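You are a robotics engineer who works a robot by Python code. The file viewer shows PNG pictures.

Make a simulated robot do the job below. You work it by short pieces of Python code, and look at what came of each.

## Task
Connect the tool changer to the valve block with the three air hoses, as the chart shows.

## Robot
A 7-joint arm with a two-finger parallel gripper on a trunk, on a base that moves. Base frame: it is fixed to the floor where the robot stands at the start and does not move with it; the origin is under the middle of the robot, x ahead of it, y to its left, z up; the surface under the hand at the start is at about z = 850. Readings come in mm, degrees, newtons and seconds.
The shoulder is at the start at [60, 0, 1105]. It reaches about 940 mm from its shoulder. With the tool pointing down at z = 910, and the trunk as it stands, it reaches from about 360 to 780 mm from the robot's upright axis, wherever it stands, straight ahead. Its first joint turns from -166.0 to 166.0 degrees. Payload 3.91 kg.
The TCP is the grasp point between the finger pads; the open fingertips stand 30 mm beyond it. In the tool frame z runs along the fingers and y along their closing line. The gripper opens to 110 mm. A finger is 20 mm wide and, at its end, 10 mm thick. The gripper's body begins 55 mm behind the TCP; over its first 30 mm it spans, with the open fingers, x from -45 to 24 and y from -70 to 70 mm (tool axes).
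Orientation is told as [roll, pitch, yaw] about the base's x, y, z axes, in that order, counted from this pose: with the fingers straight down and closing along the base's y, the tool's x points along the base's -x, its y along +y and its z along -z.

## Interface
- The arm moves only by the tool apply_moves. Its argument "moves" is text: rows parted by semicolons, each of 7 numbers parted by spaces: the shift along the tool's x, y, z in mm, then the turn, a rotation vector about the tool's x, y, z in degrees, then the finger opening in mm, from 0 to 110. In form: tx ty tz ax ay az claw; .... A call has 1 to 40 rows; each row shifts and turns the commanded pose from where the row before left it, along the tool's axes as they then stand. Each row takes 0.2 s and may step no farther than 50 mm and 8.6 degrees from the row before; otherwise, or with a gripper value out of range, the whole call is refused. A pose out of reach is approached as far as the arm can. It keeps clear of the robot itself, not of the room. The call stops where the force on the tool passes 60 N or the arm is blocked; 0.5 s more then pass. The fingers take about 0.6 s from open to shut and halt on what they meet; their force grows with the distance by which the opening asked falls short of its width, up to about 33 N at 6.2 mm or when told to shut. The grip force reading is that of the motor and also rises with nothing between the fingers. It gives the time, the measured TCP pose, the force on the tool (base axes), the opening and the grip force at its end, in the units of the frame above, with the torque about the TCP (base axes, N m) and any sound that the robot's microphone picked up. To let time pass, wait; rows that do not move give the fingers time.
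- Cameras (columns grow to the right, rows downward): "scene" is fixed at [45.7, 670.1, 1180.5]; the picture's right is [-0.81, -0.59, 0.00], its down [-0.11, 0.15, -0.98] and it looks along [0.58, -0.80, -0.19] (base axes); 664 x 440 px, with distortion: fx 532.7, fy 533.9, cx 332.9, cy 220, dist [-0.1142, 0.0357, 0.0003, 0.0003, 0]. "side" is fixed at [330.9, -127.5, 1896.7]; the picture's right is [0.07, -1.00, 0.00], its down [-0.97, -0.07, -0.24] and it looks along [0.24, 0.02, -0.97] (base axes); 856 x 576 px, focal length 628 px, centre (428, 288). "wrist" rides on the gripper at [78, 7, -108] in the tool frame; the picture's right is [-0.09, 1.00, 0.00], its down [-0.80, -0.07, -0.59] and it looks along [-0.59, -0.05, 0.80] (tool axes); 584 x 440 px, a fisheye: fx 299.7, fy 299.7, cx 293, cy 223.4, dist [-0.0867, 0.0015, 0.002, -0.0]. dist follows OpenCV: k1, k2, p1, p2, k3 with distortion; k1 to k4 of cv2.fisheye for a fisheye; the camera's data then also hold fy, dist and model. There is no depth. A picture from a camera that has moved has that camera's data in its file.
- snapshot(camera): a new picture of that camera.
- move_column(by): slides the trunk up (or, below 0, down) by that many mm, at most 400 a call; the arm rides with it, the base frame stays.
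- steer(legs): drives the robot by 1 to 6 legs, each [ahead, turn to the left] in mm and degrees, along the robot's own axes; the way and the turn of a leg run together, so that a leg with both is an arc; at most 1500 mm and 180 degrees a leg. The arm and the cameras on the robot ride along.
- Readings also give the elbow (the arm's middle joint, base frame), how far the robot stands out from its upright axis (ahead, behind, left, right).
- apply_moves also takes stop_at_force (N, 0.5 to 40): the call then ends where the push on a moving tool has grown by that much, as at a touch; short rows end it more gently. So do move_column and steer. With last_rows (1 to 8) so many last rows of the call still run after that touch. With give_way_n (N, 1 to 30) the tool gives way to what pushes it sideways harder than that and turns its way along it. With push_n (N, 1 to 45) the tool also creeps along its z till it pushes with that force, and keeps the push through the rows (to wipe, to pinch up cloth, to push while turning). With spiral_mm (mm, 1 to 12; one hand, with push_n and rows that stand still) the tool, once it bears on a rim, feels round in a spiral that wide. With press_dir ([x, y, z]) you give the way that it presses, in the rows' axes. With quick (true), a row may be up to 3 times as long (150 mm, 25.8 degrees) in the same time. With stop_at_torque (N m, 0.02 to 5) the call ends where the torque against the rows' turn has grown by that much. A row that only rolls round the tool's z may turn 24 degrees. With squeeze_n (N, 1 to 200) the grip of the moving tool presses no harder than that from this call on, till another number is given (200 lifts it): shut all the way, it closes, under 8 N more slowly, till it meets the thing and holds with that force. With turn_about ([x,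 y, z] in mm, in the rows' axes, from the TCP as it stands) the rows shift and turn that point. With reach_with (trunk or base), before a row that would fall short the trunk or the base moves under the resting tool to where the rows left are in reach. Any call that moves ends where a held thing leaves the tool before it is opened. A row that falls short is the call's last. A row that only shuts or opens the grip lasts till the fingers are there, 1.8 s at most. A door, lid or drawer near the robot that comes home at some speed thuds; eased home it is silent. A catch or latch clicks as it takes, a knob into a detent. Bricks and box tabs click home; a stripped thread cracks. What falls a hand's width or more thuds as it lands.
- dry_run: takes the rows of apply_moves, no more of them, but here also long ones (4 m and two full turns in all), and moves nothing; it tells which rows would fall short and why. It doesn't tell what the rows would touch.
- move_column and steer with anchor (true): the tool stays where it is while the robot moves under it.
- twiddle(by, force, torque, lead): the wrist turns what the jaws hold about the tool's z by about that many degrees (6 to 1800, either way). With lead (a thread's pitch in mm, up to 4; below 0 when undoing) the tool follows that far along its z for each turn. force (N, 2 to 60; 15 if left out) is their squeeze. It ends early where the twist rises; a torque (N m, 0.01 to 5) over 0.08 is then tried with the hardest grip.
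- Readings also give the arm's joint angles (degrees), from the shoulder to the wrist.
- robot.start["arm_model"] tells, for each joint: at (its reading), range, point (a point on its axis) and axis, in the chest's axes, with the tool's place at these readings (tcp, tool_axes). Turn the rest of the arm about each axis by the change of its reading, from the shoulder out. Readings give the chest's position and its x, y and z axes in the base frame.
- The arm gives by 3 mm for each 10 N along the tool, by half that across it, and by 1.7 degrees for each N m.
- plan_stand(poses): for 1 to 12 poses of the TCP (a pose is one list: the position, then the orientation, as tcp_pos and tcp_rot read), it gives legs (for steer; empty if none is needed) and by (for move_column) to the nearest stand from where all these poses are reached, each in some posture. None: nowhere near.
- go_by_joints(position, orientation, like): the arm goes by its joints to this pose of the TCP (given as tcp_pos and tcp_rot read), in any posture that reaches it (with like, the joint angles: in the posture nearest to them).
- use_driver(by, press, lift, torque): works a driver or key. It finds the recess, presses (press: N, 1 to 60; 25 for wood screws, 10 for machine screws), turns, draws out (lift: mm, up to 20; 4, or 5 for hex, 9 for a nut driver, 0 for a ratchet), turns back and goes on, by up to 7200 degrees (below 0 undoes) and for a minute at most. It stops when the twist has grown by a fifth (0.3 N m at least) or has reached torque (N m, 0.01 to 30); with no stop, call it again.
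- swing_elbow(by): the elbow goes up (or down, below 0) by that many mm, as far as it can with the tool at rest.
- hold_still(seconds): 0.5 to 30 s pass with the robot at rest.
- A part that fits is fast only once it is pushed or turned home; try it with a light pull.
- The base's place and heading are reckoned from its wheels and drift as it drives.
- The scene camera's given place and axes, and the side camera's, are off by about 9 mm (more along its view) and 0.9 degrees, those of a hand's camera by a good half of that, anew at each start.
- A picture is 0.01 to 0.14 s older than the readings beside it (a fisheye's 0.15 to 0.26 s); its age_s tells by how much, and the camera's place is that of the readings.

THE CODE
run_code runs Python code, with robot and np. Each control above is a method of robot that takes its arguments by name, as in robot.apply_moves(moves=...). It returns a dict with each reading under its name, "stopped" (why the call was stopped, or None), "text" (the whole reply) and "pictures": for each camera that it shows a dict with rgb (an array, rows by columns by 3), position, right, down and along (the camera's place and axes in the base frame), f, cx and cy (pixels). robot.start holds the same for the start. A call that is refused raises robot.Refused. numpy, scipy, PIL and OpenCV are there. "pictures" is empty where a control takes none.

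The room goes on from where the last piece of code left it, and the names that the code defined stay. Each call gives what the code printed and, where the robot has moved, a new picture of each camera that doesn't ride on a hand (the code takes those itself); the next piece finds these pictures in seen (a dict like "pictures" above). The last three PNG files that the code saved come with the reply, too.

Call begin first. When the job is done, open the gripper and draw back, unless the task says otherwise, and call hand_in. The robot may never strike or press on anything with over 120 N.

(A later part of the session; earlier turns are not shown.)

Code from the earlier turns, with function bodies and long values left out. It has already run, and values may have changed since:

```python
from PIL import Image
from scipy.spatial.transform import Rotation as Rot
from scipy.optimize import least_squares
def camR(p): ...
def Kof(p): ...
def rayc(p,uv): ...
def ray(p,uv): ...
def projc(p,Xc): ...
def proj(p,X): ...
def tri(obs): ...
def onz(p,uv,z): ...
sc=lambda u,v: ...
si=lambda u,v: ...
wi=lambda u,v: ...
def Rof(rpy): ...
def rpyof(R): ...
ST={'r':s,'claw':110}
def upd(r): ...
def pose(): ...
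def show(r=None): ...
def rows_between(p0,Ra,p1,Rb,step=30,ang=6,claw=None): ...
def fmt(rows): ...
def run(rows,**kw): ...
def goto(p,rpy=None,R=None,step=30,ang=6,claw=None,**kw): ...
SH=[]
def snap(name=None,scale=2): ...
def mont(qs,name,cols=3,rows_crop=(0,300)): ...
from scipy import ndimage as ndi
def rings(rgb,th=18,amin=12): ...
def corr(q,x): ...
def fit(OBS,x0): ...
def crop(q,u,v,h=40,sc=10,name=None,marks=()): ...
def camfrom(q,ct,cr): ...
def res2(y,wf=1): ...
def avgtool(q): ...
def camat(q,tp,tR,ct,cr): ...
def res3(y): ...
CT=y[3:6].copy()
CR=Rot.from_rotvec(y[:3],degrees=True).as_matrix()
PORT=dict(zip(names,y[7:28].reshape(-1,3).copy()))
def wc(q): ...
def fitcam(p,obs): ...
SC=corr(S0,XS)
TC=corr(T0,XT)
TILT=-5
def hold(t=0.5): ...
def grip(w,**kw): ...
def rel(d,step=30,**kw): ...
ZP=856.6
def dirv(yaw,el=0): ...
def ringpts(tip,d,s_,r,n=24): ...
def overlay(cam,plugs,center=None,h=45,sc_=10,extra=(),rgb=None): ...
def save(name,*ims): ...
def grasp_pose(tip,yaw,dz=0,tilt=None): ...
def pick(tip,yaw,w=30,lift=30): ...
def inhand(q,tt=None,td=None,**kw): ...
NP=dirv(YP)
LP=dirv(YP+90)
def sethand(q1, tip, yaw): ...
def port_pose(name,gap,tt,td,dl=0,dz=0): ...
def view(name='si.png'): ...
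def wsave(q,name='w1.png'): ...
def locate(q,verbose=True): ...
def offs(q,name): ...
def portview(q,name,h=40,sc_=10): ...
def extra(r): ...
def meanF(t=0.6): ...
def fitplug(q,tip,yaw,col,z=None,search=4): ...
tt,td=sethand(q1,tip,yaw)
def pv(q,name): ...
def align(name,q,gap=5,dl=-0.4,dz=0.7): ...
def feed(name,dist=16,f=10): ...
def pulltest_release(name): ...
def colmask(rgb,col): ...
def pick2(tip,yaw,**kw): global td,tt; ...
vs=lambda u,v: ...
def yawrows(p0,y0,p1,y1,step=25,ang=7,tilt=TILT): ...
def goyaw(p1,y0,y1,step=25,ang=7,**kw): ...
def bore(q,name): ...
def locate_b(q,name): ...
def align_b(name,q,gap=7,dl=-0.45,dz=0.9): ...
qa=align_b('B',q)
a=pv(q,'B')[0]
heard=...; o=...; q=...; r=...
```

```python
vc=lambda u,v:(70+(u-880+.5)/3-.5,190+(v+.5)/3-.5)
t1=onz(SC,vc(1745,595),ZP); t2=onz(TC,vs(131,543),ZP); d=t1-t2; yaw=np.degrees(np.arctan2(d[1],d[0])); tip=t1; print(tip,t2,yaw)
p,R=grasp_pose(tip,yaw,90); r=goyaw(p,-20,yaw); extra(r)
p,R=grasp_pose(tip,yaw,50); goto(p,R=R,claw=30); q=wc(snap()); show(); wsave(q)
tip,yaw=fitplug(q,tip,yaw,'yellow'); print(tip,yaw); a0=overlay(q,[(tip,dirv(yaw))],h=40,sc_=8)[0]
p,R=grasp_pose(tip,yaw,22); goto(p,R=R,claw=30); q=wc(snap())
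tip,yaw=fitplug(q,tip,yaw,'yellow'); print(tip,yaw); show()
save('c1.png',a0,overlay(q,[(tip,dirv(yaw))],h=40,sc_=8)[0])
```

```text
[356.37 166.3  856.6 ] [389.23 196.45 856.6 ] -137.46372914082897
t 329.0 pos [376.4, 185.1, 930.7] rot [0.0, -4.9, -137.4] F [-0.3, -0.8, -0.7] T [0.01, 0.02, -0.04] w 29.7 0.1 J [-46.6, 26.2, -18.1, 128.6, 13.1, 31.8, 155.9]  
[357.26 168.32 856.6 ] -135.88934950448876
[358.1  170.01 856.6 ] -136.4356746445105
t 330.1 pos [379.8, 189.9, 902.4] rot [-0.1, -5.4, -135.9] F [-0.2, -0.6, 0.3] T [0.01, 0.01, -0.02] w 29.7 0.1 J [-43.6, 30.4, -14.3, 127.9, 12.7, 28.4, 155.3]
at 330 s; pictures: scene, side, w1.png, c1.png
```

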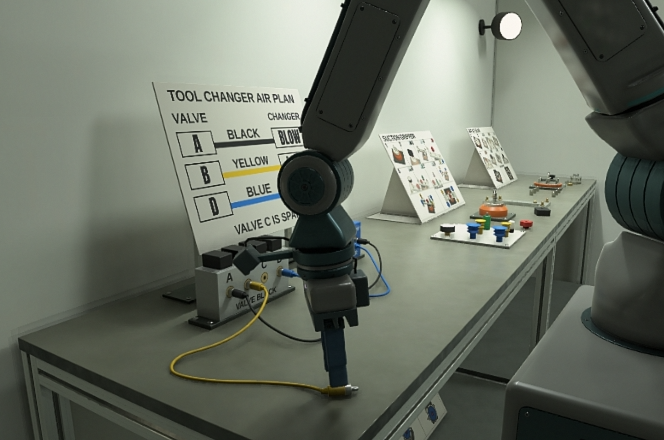

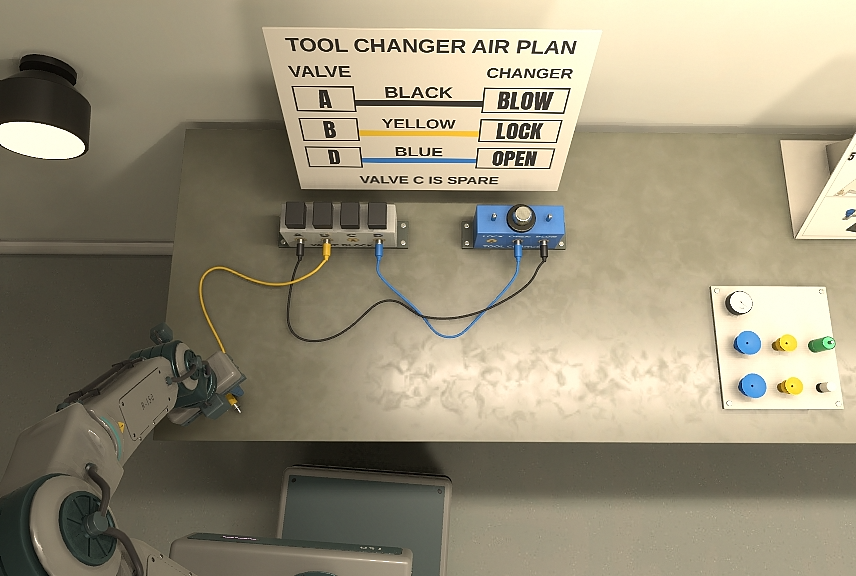

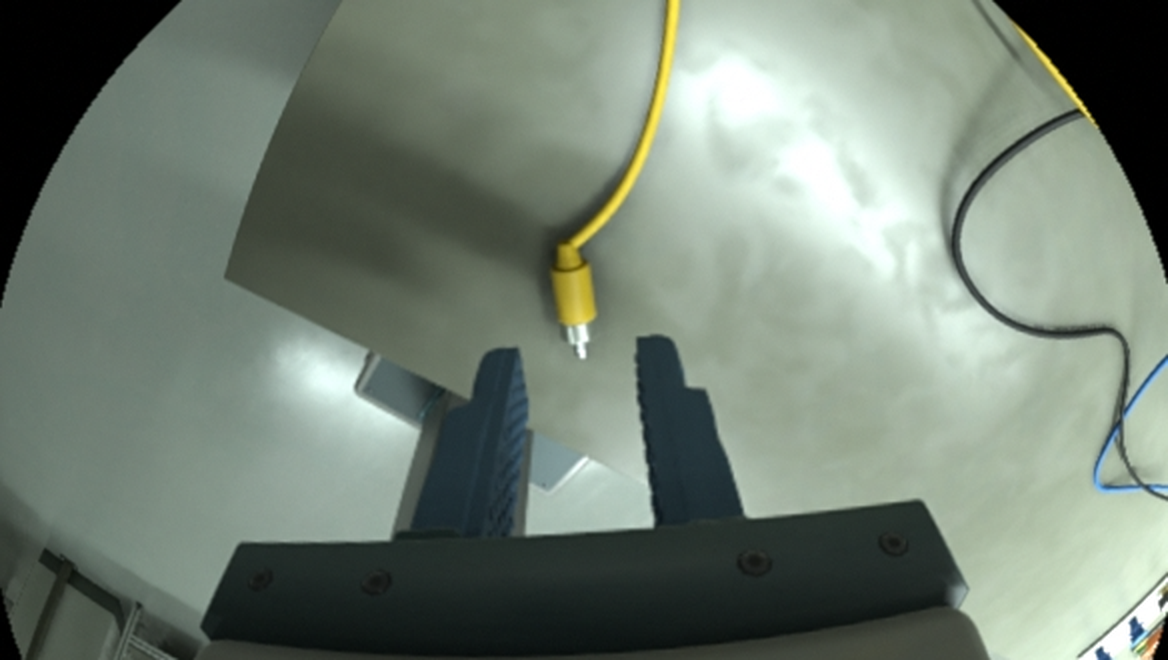

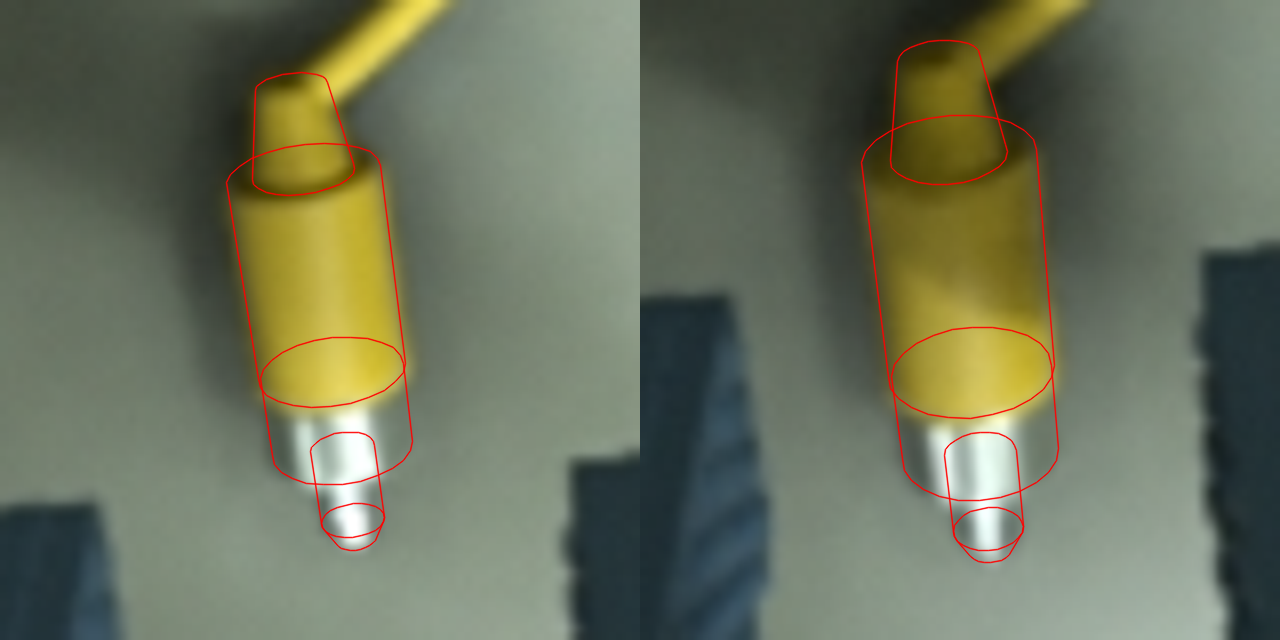

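```python
if pick2(tip,yaw):
    goto([410,150,1020],[0,TILT,-120],step=12,ang=4)
    goto([440,20,1080],[0,TILT,-90],step=12,ang=4); view('si0.png'); show()
    goto([500,-150,1030],[0,TILT,-45],step=12,ang=4); hold(); show(); extra(ST['r'])
```

```text
delta [-0.31  1.59 -9.02]
at [378.52 190.17 882.96] want [379.26 190.15 881.9 ]
t 334.6 pos [378.1, 190.1, 882.6] rot [0.0, -5.0, -136.6] F [0.0, -0.6, 1.3] T [0.01, -0.03, 0.0] w 11.6 32.9 J [-42.7, 33.3, -13.0, 128.0, 14.5, 24.9, 154.6]  
t 336.7 pos [377.7, 190.2, 911.6] rot [0.0, -5.0, -136.6] F [0.5, -0.8, -0.4] T [0.01, 0.03, -0.01] w 11.6 32.7 J [-44.7, 29.0, -15.3, 128.1, 12.9, 29.2, 155.8]  
[-26.31  -0.4   28.74] [-26.46  -0.4   28.65] [-1.    0.    0.09]
t 342.2 pos [441.4, 20.0, 1079.9] rot [-0.2, -4.9, -90.2] F [0.3, -0.1, 0.3] T [0.0, -0.02, 0.0] w 11.6 33.5 J [-25.2, 8.3, -21.3, 121.4, -2.3, 51.3, 95.6]  
t 346.4 pos [501.1, -149.8, 1030.5] rot [-0.1, -5.2, -44.9] F [-0.1, -0.1, -0.4] T [-0.03, 0.0, 0.02] w 11.6 32.4 J [3.6, 21.2, -16.9, 112.9, 5.5, 42.0, 21.8]  
  >> mean force: [-0.26, -0.4, 0.31]
at 346 s; pictures: scene, side, c1.png, si0.png
```

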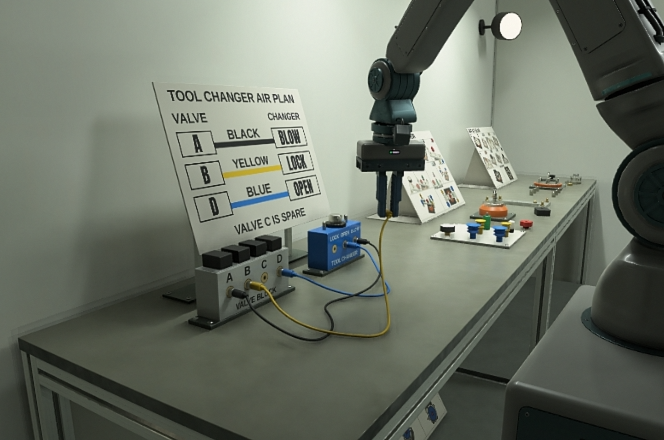

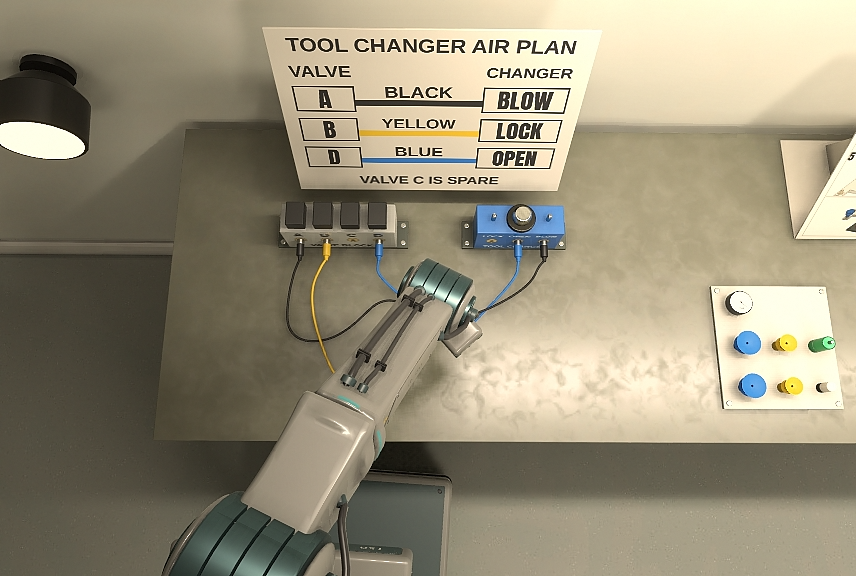

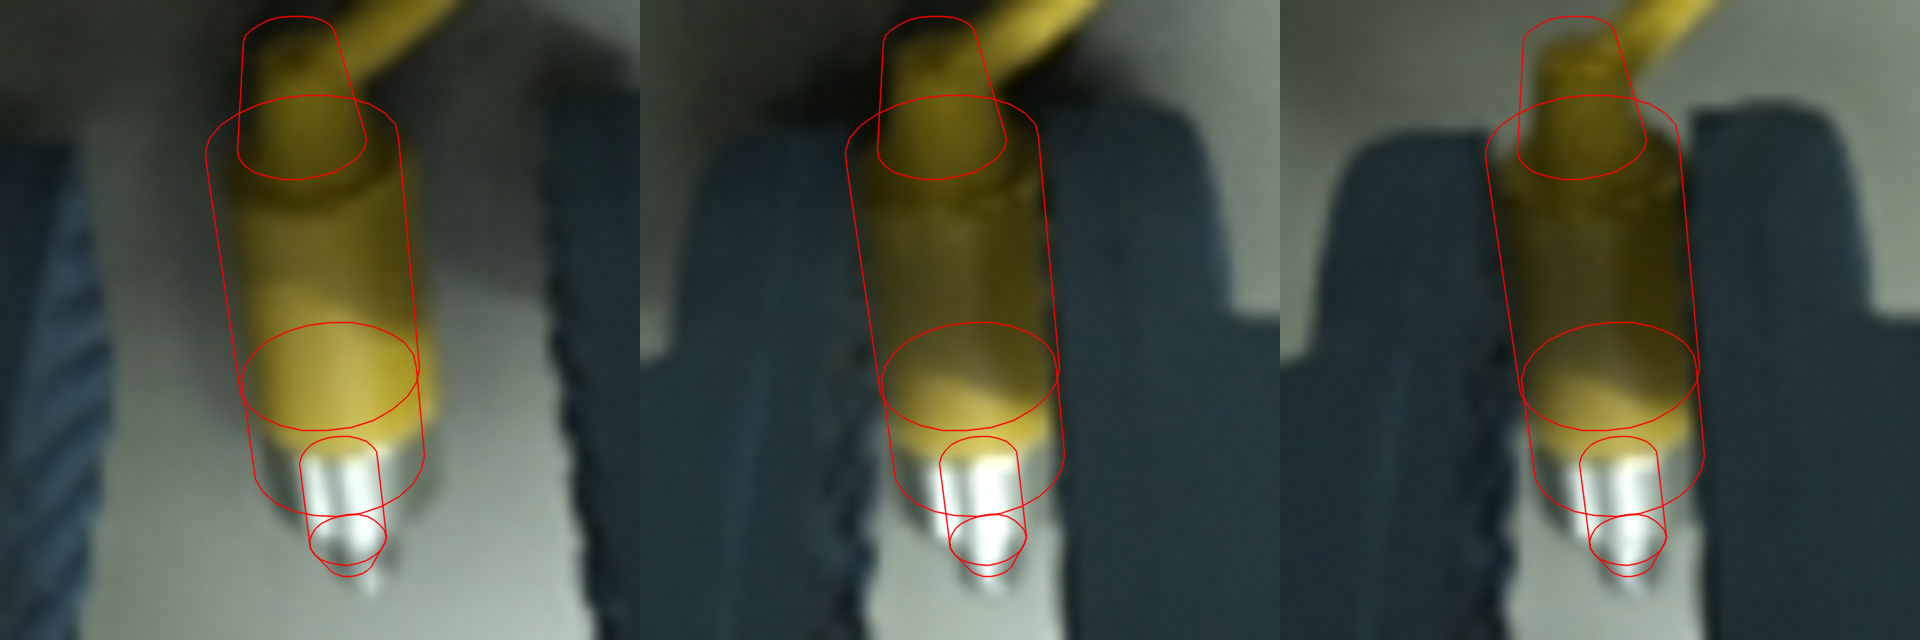

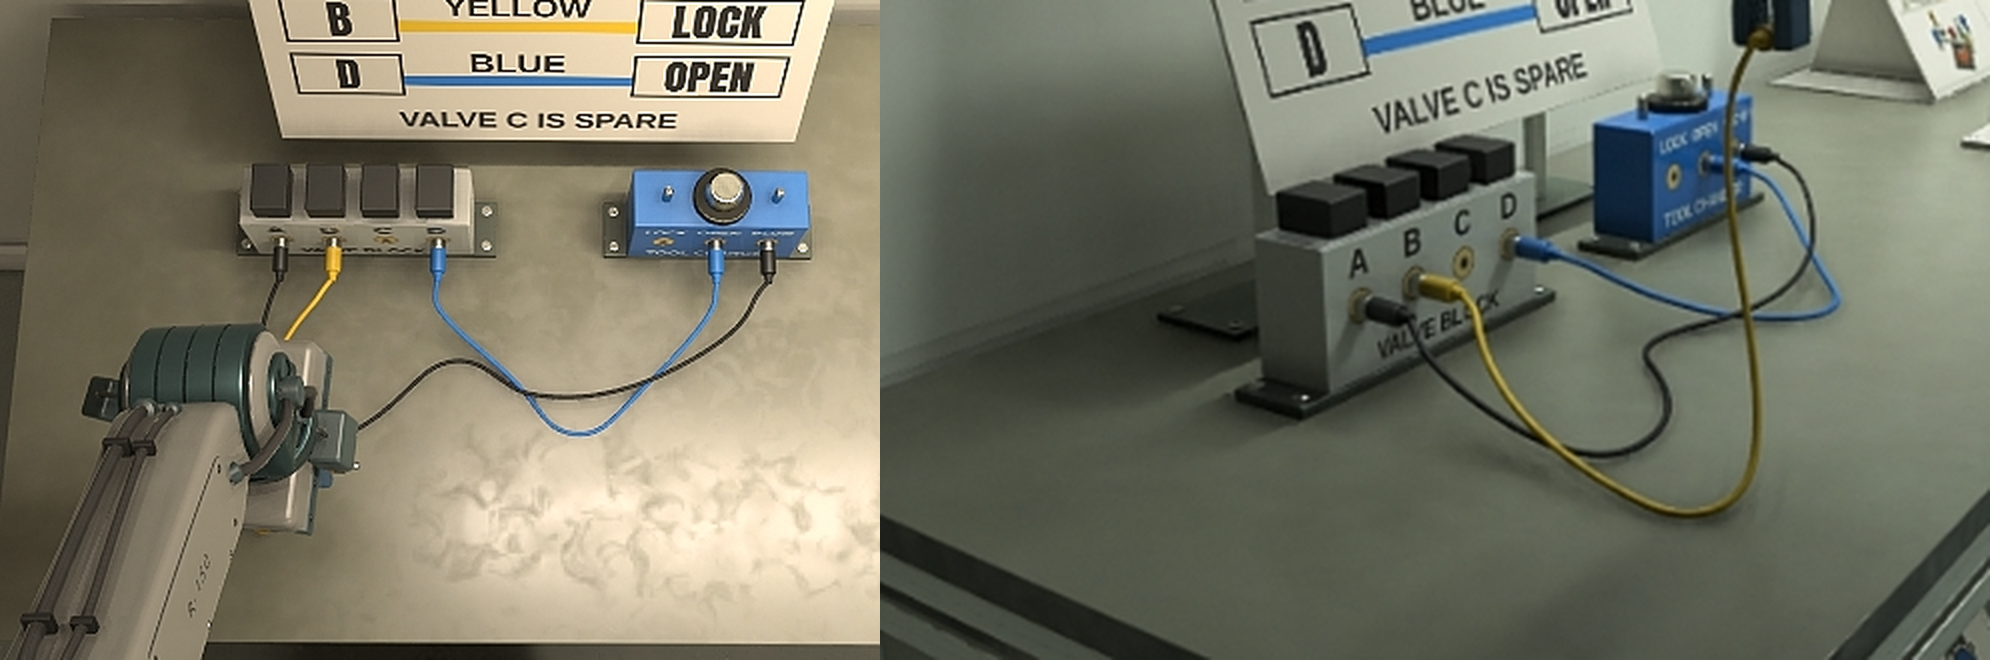

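```python
tt=np.array([-27.8,-0.4,27.8])
goto([575,-215,965],[0,TILT,-10],step=10,ang=4)
p,R=port_pose('LOCK',22,tt,td,dz=1); goto(p,R=R,step=8,ang=4); q=wc(snap()); show(); wsave(q)
qa=align_b('LOCK',q)
save('c1.png',*pv(qa,'LOCK'))
```

```text
t 351.7 pos [617.2, -227.7, 926.1] rot [-0.1, -4.9, 4.0] F [0.2, -0.4, 0.3] T [-0.02, 0.03, 0.02] w 11.6 33.2 J [22.9, 46.6, -0.1, 85.8, 3.4, 43.2, -29.3]  
bore [-0.07 -0.82] 45.4
LOCK tip along,left,up [-22.57   0.07   1.38] axis yaw,el -0.0 0.01
bore [ 0.06 -0.77] 52.38
LOCK tip along,left,up [-6.43 -0.85  0.64] axis yaw,el 0.02 0.0
at 353 s; pictures: scene, side, w1.png, c1.png
```

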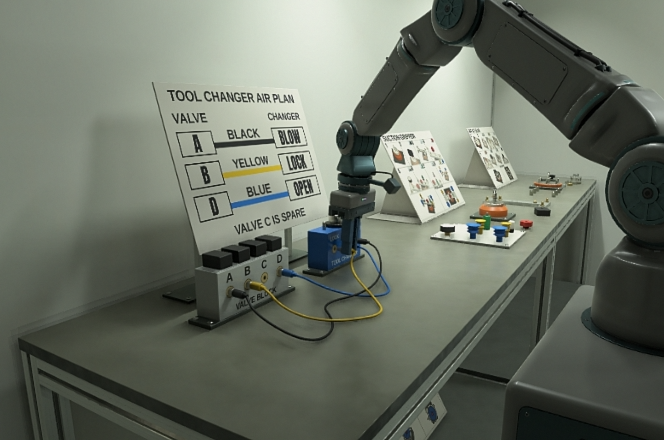

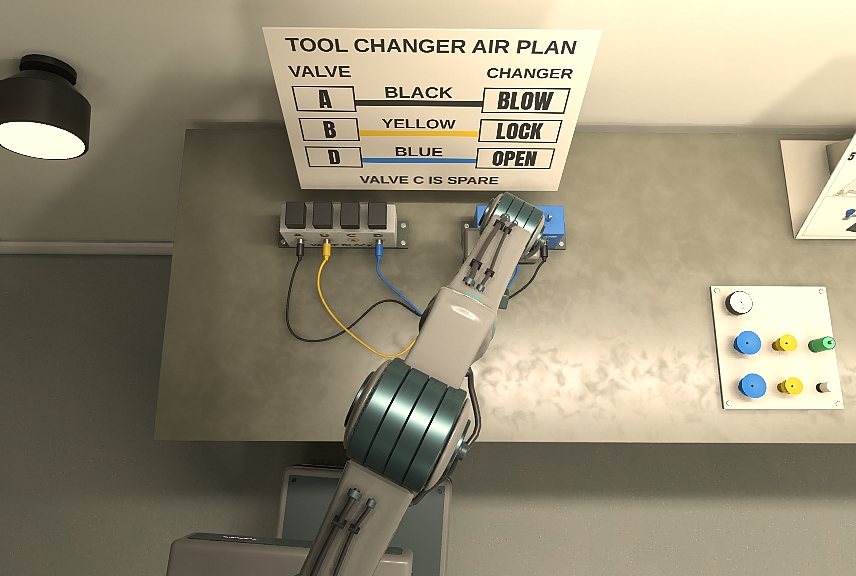

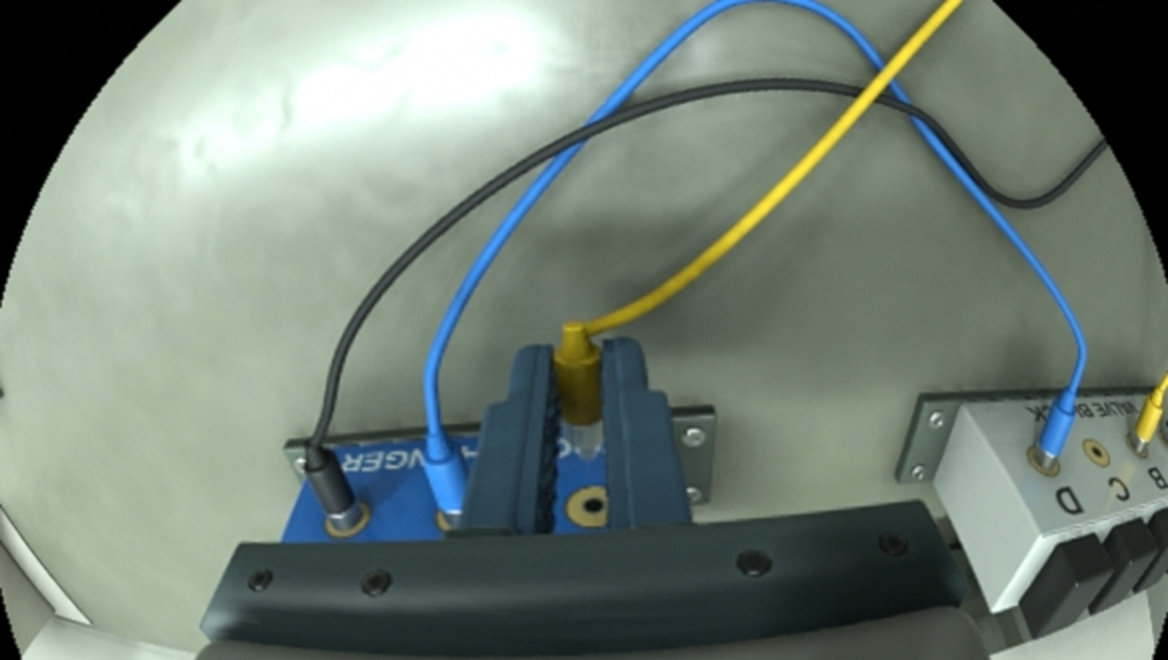

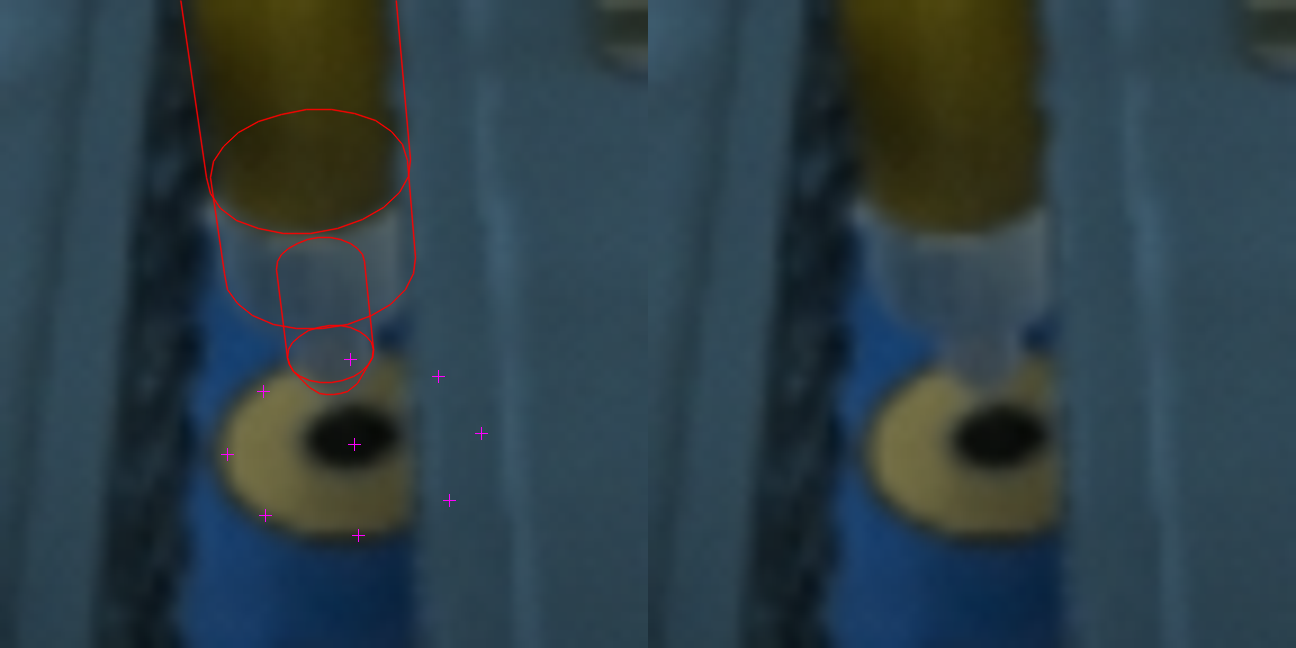

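```python
rel(LP*0.4+np.array([0,0,0.2]))
q,o,r=feed('LOCK',19); a=pv(q,'LOCK')[0]; heard='snap' in r['text']
if o[0]>2:
    q,o,r=feed('LOCK',16,25); show(); heard|='snap' in r['text']
save('c1.png',a,*pv(q,'LOCK'))
if heard and o[0]>6:
    if pulltest_release('LOCK'): goto([560,-220,1010],[0,TILT,4]); view()
```

```text
STOPPED stopped in row 16: the force on the tool changed by as much as was asked; the commanded pose now lies on the row's line, as far along as the tool got
  >> stopped in row 16: the force on the tool changed by as much as was asked; the commanded pose now lies on the row's line, as far along as the tool got
F [-2.79 -0.64  0.2 ]
LOCK tip along,left,up [ 3.78 -1.04  0.59] axis yaw,el 0.01 -0.12
STOPPED stopped in row 16: the force on the tool changed by as much as was asked; the commanded pose now lies on the row's line, as far along as the tool got
  >> heard: snap | stopped in row 16: the force on the tool changed by as much as was asked; the commanded pose now lies on the row's line, as far along as the tool got
F [-8.33  1.5   4.05]
LOCK tip along,left,up [ 8.11 -0.73  0.38] axis yaw,el 0.13 -1.62
t 363.4 pos [649.0, -226.8, 925.5] rot [0.3, -3.3, 4.1] F [-8.2, 1.0, 3.9] T [0.06, 0.06, -0.01] w 11.6 32.8 J [21.2, 51.4, -0.6, 76.0, 2.8, 49.9, -27.4]  
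[-1.53 -0.65  3.32]
[ 2.44 -1.41  1.99]
[ 6.25 -0.91  0.92]
LOCK tip along,left,up [ 8.5  -0.95  0.36] axis yaw,el 0.0 -0.97
[-0.71 -0.02  2.42]
off by 3.0 0.2 time: 372.7
tcp_pos: [562.3, -221.9, 1009.4]
tcp_rot: [0.1, -4.8, 4.1]
ft_force: [0.8, 0.5, 0.7]
wrist_torque: [0.02, -0.02, -0.02]
grip_width: 27.3
grip_force: 0.1
joint angles: [24.6, 32.7, 0.0, 96.1, 3.5, 47.1, -31.0]
elbow: [275.6, -99.8, 1402.5]
joints allow a turn about the tool's z of: [240.0, -190.0]
trunk travel left (down, up): [-550.0, 60.0]
robot x, y, heading: [0.7, -0.3, 0.2]
stands out: [604.0, 250.0, 258.0, 279.0]
chest position: [0.0, -0.4, 1104.7]
chest axes: [[1.0, 0.0, 0.0], [0.0, 1.0, 0.0001], [0.0, -0.0001, 1.0]]
at 373 s; pictures: scene, side, c1.png, c0.png, si.png
```

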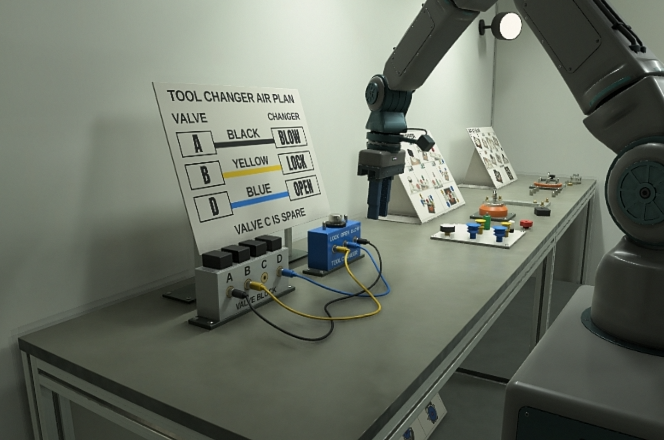

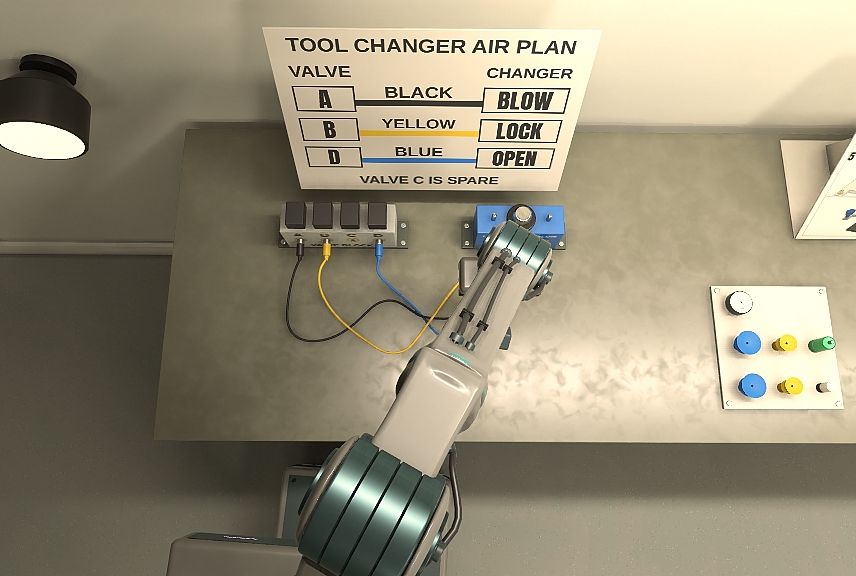

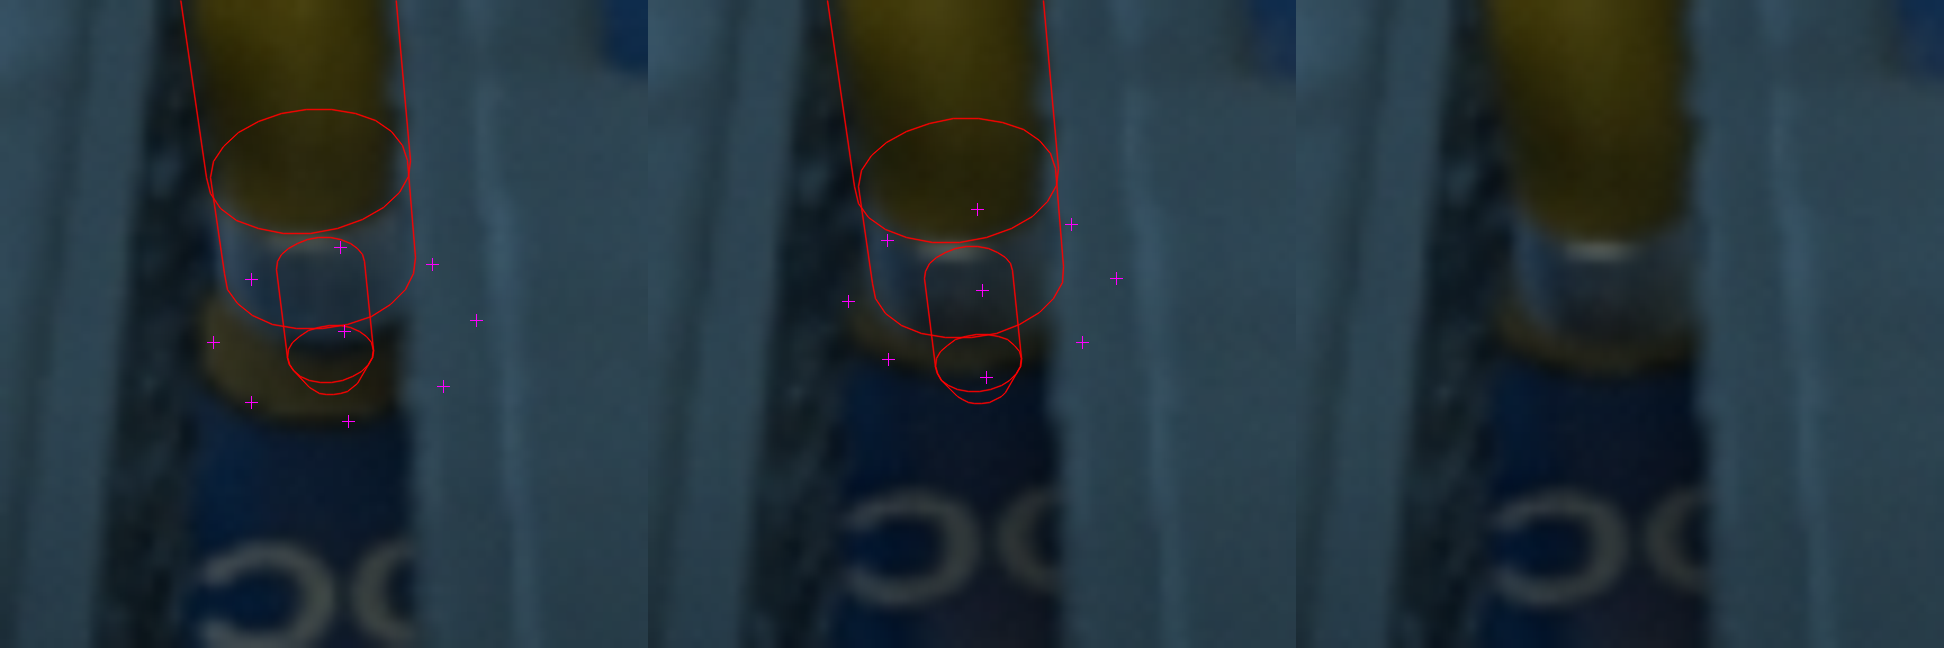

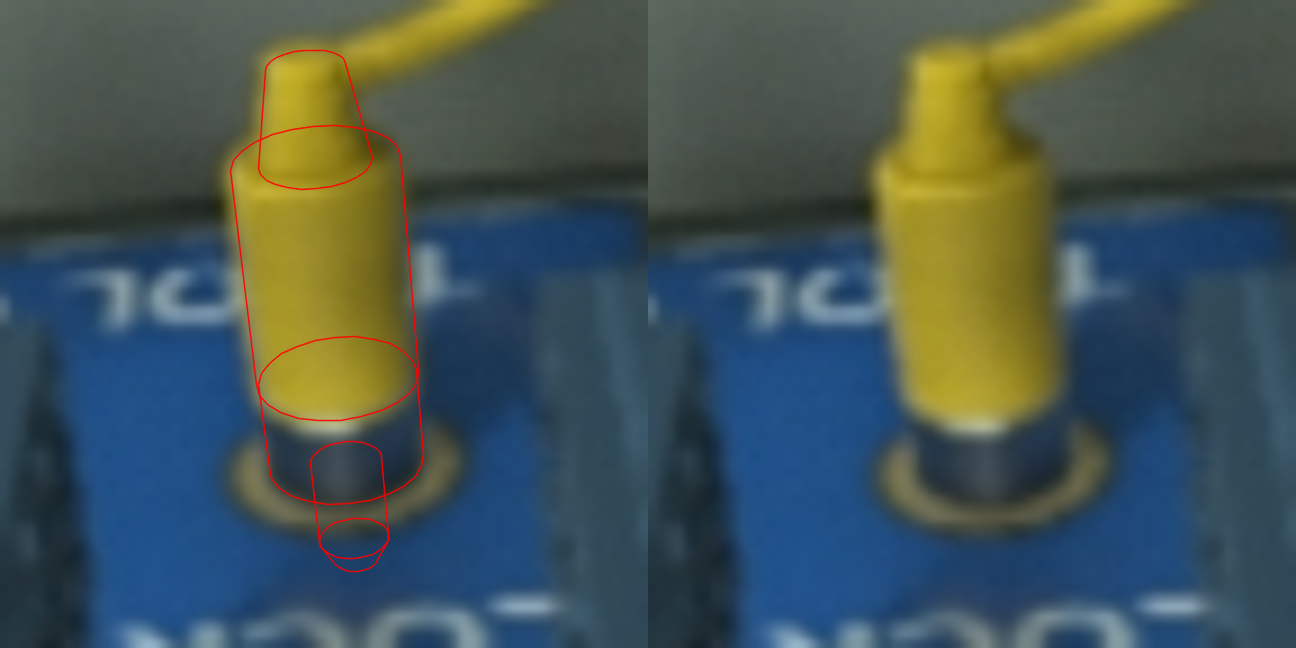

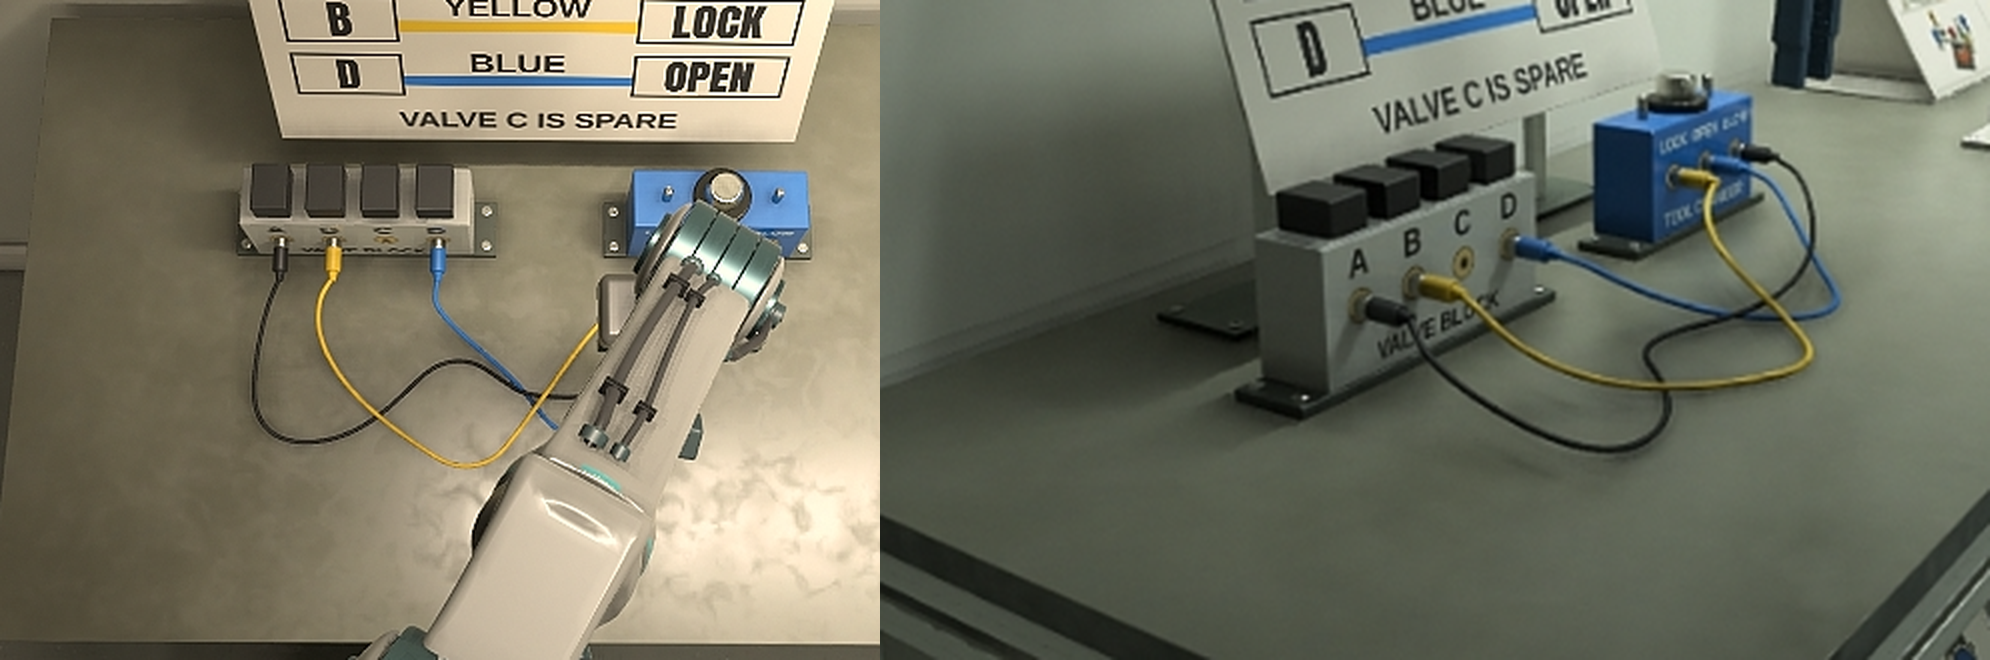

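```python
grip(110); ims=[]
for P,nms in (([625,-271,1000],('LOCK','OPEN','BLOW')),([600,27,1000],('A','B','D'))):
    goto(P,[0,-5,4]); q=locate(wc(snap()),False)
    c=PORT[nms[1]]-NP*15 if nms[0]=='LOCK' else (PORT['A']+PORT['D'])/2-NP*15
    a,g=overlay(q,[(PORT[n]+NP*9,NP) for n in nms],center=c,h=110,sc_=5)
    ims.append(a[300:850][::-1,::-1])
Image.fromarray(np.vstack(ims)).save('c1.png')
goto([520,60,1090],[0,0,0]); goto([400,105,1240],[0,0,0]); r=hold(3); extra(r); show(); view()
```

```text
>> mean force: [0.0, 0.0, -0.02]
t 384.8 pos [398.4, 105.8, 1240.3] rot [0.0, -0.1, 0.0] F [0.3, 0.3, 0.4] T [0.01, -0.03, 0.01] w 110.0 0.1 J [-13.4, -5.0, 3.6, 107.8, 0.3, 77.1, 16.9]
at 385 s; pictures: scene, side, c1.png, si.png
```

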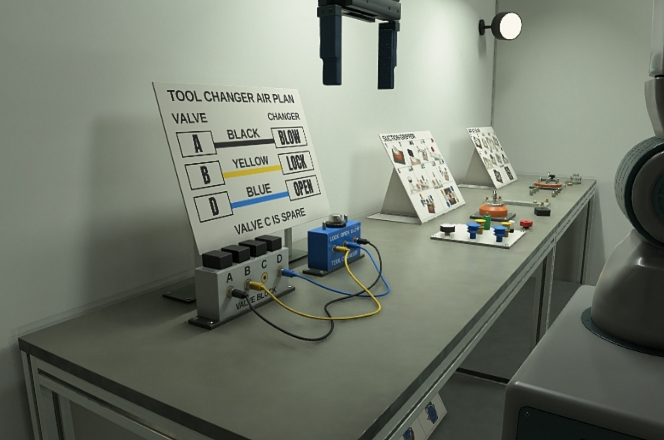

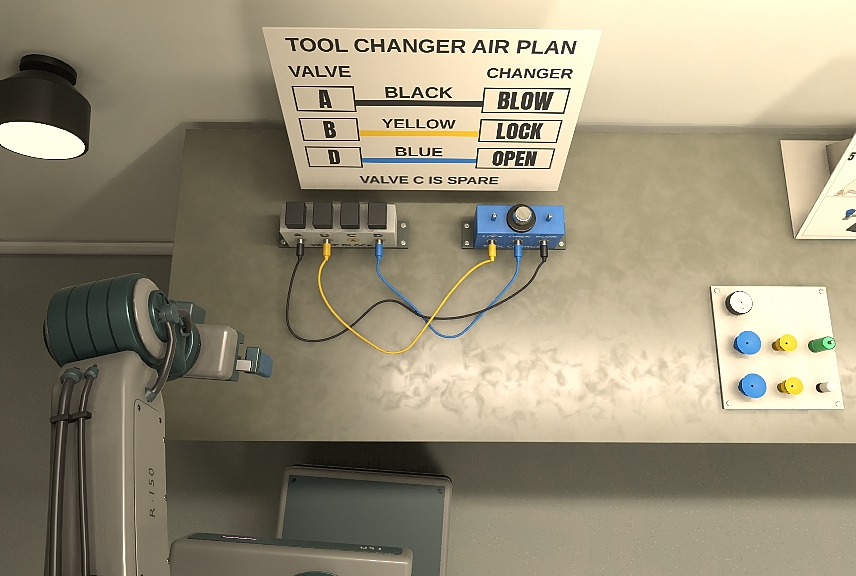

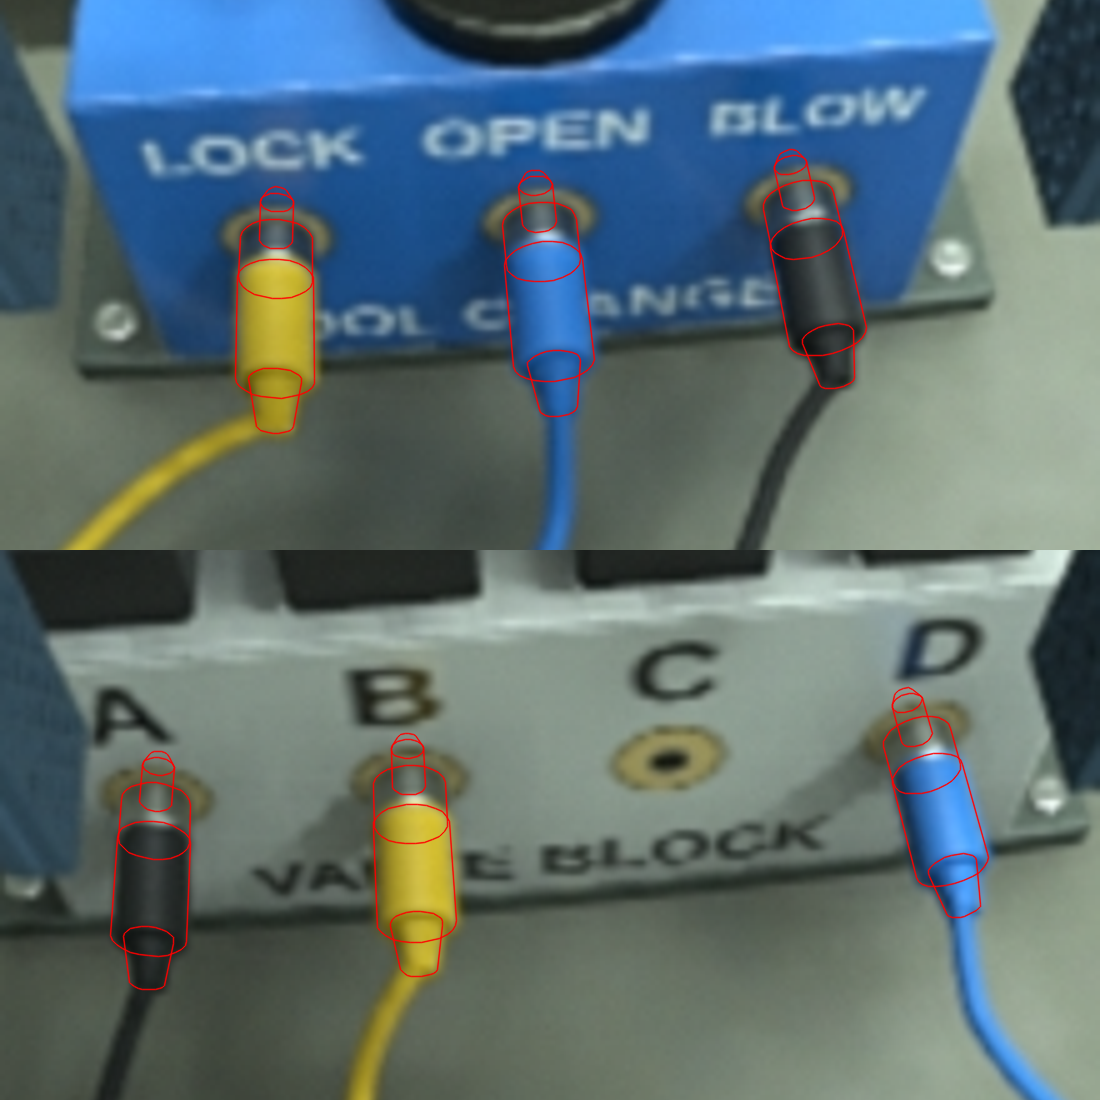

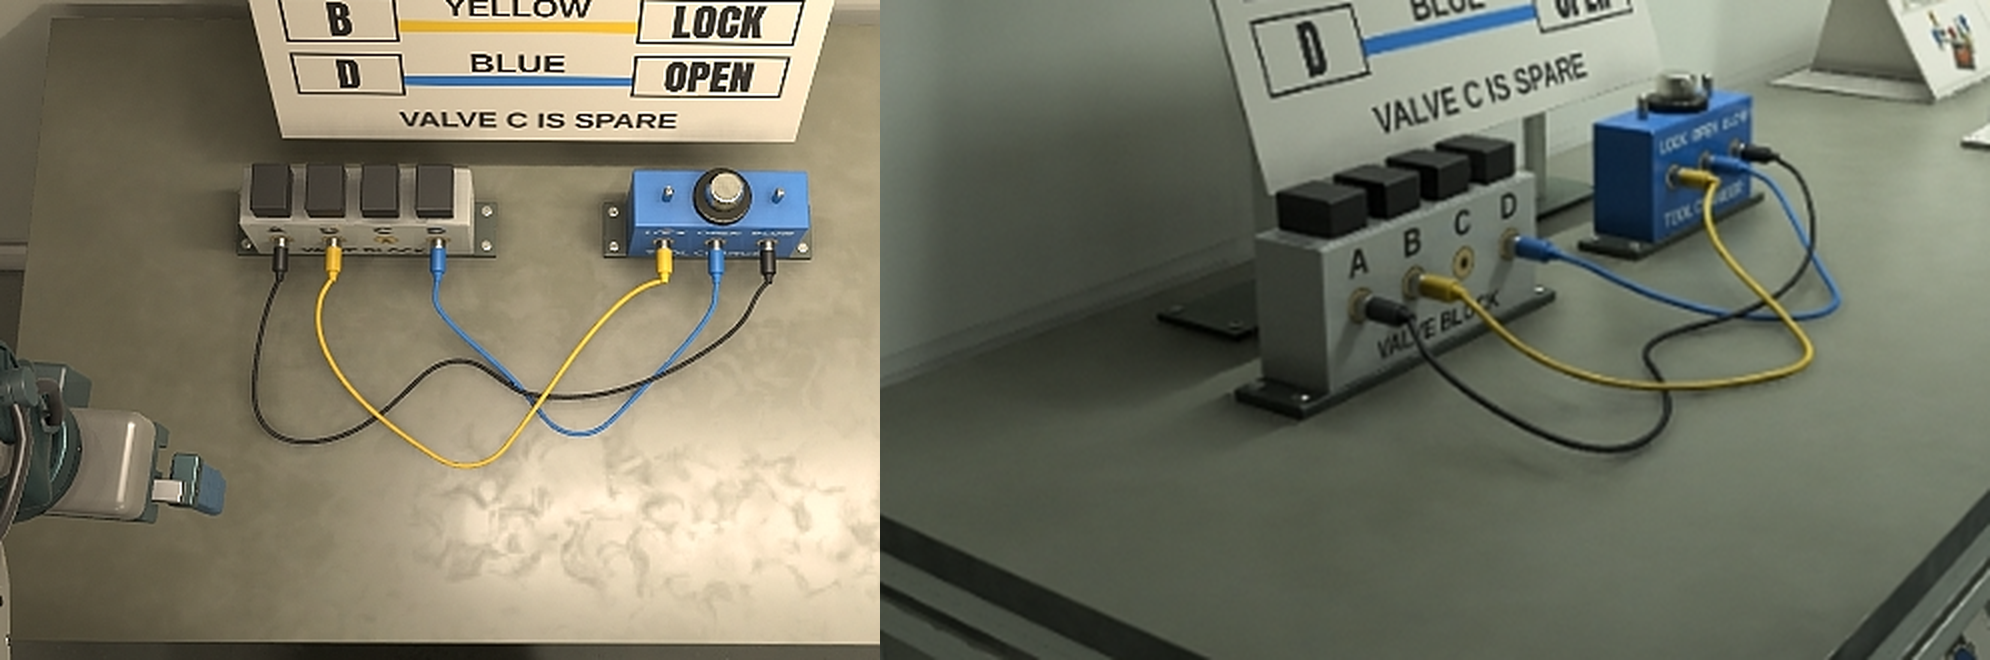

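Request:
hand_in()

```text
Handed in.
```

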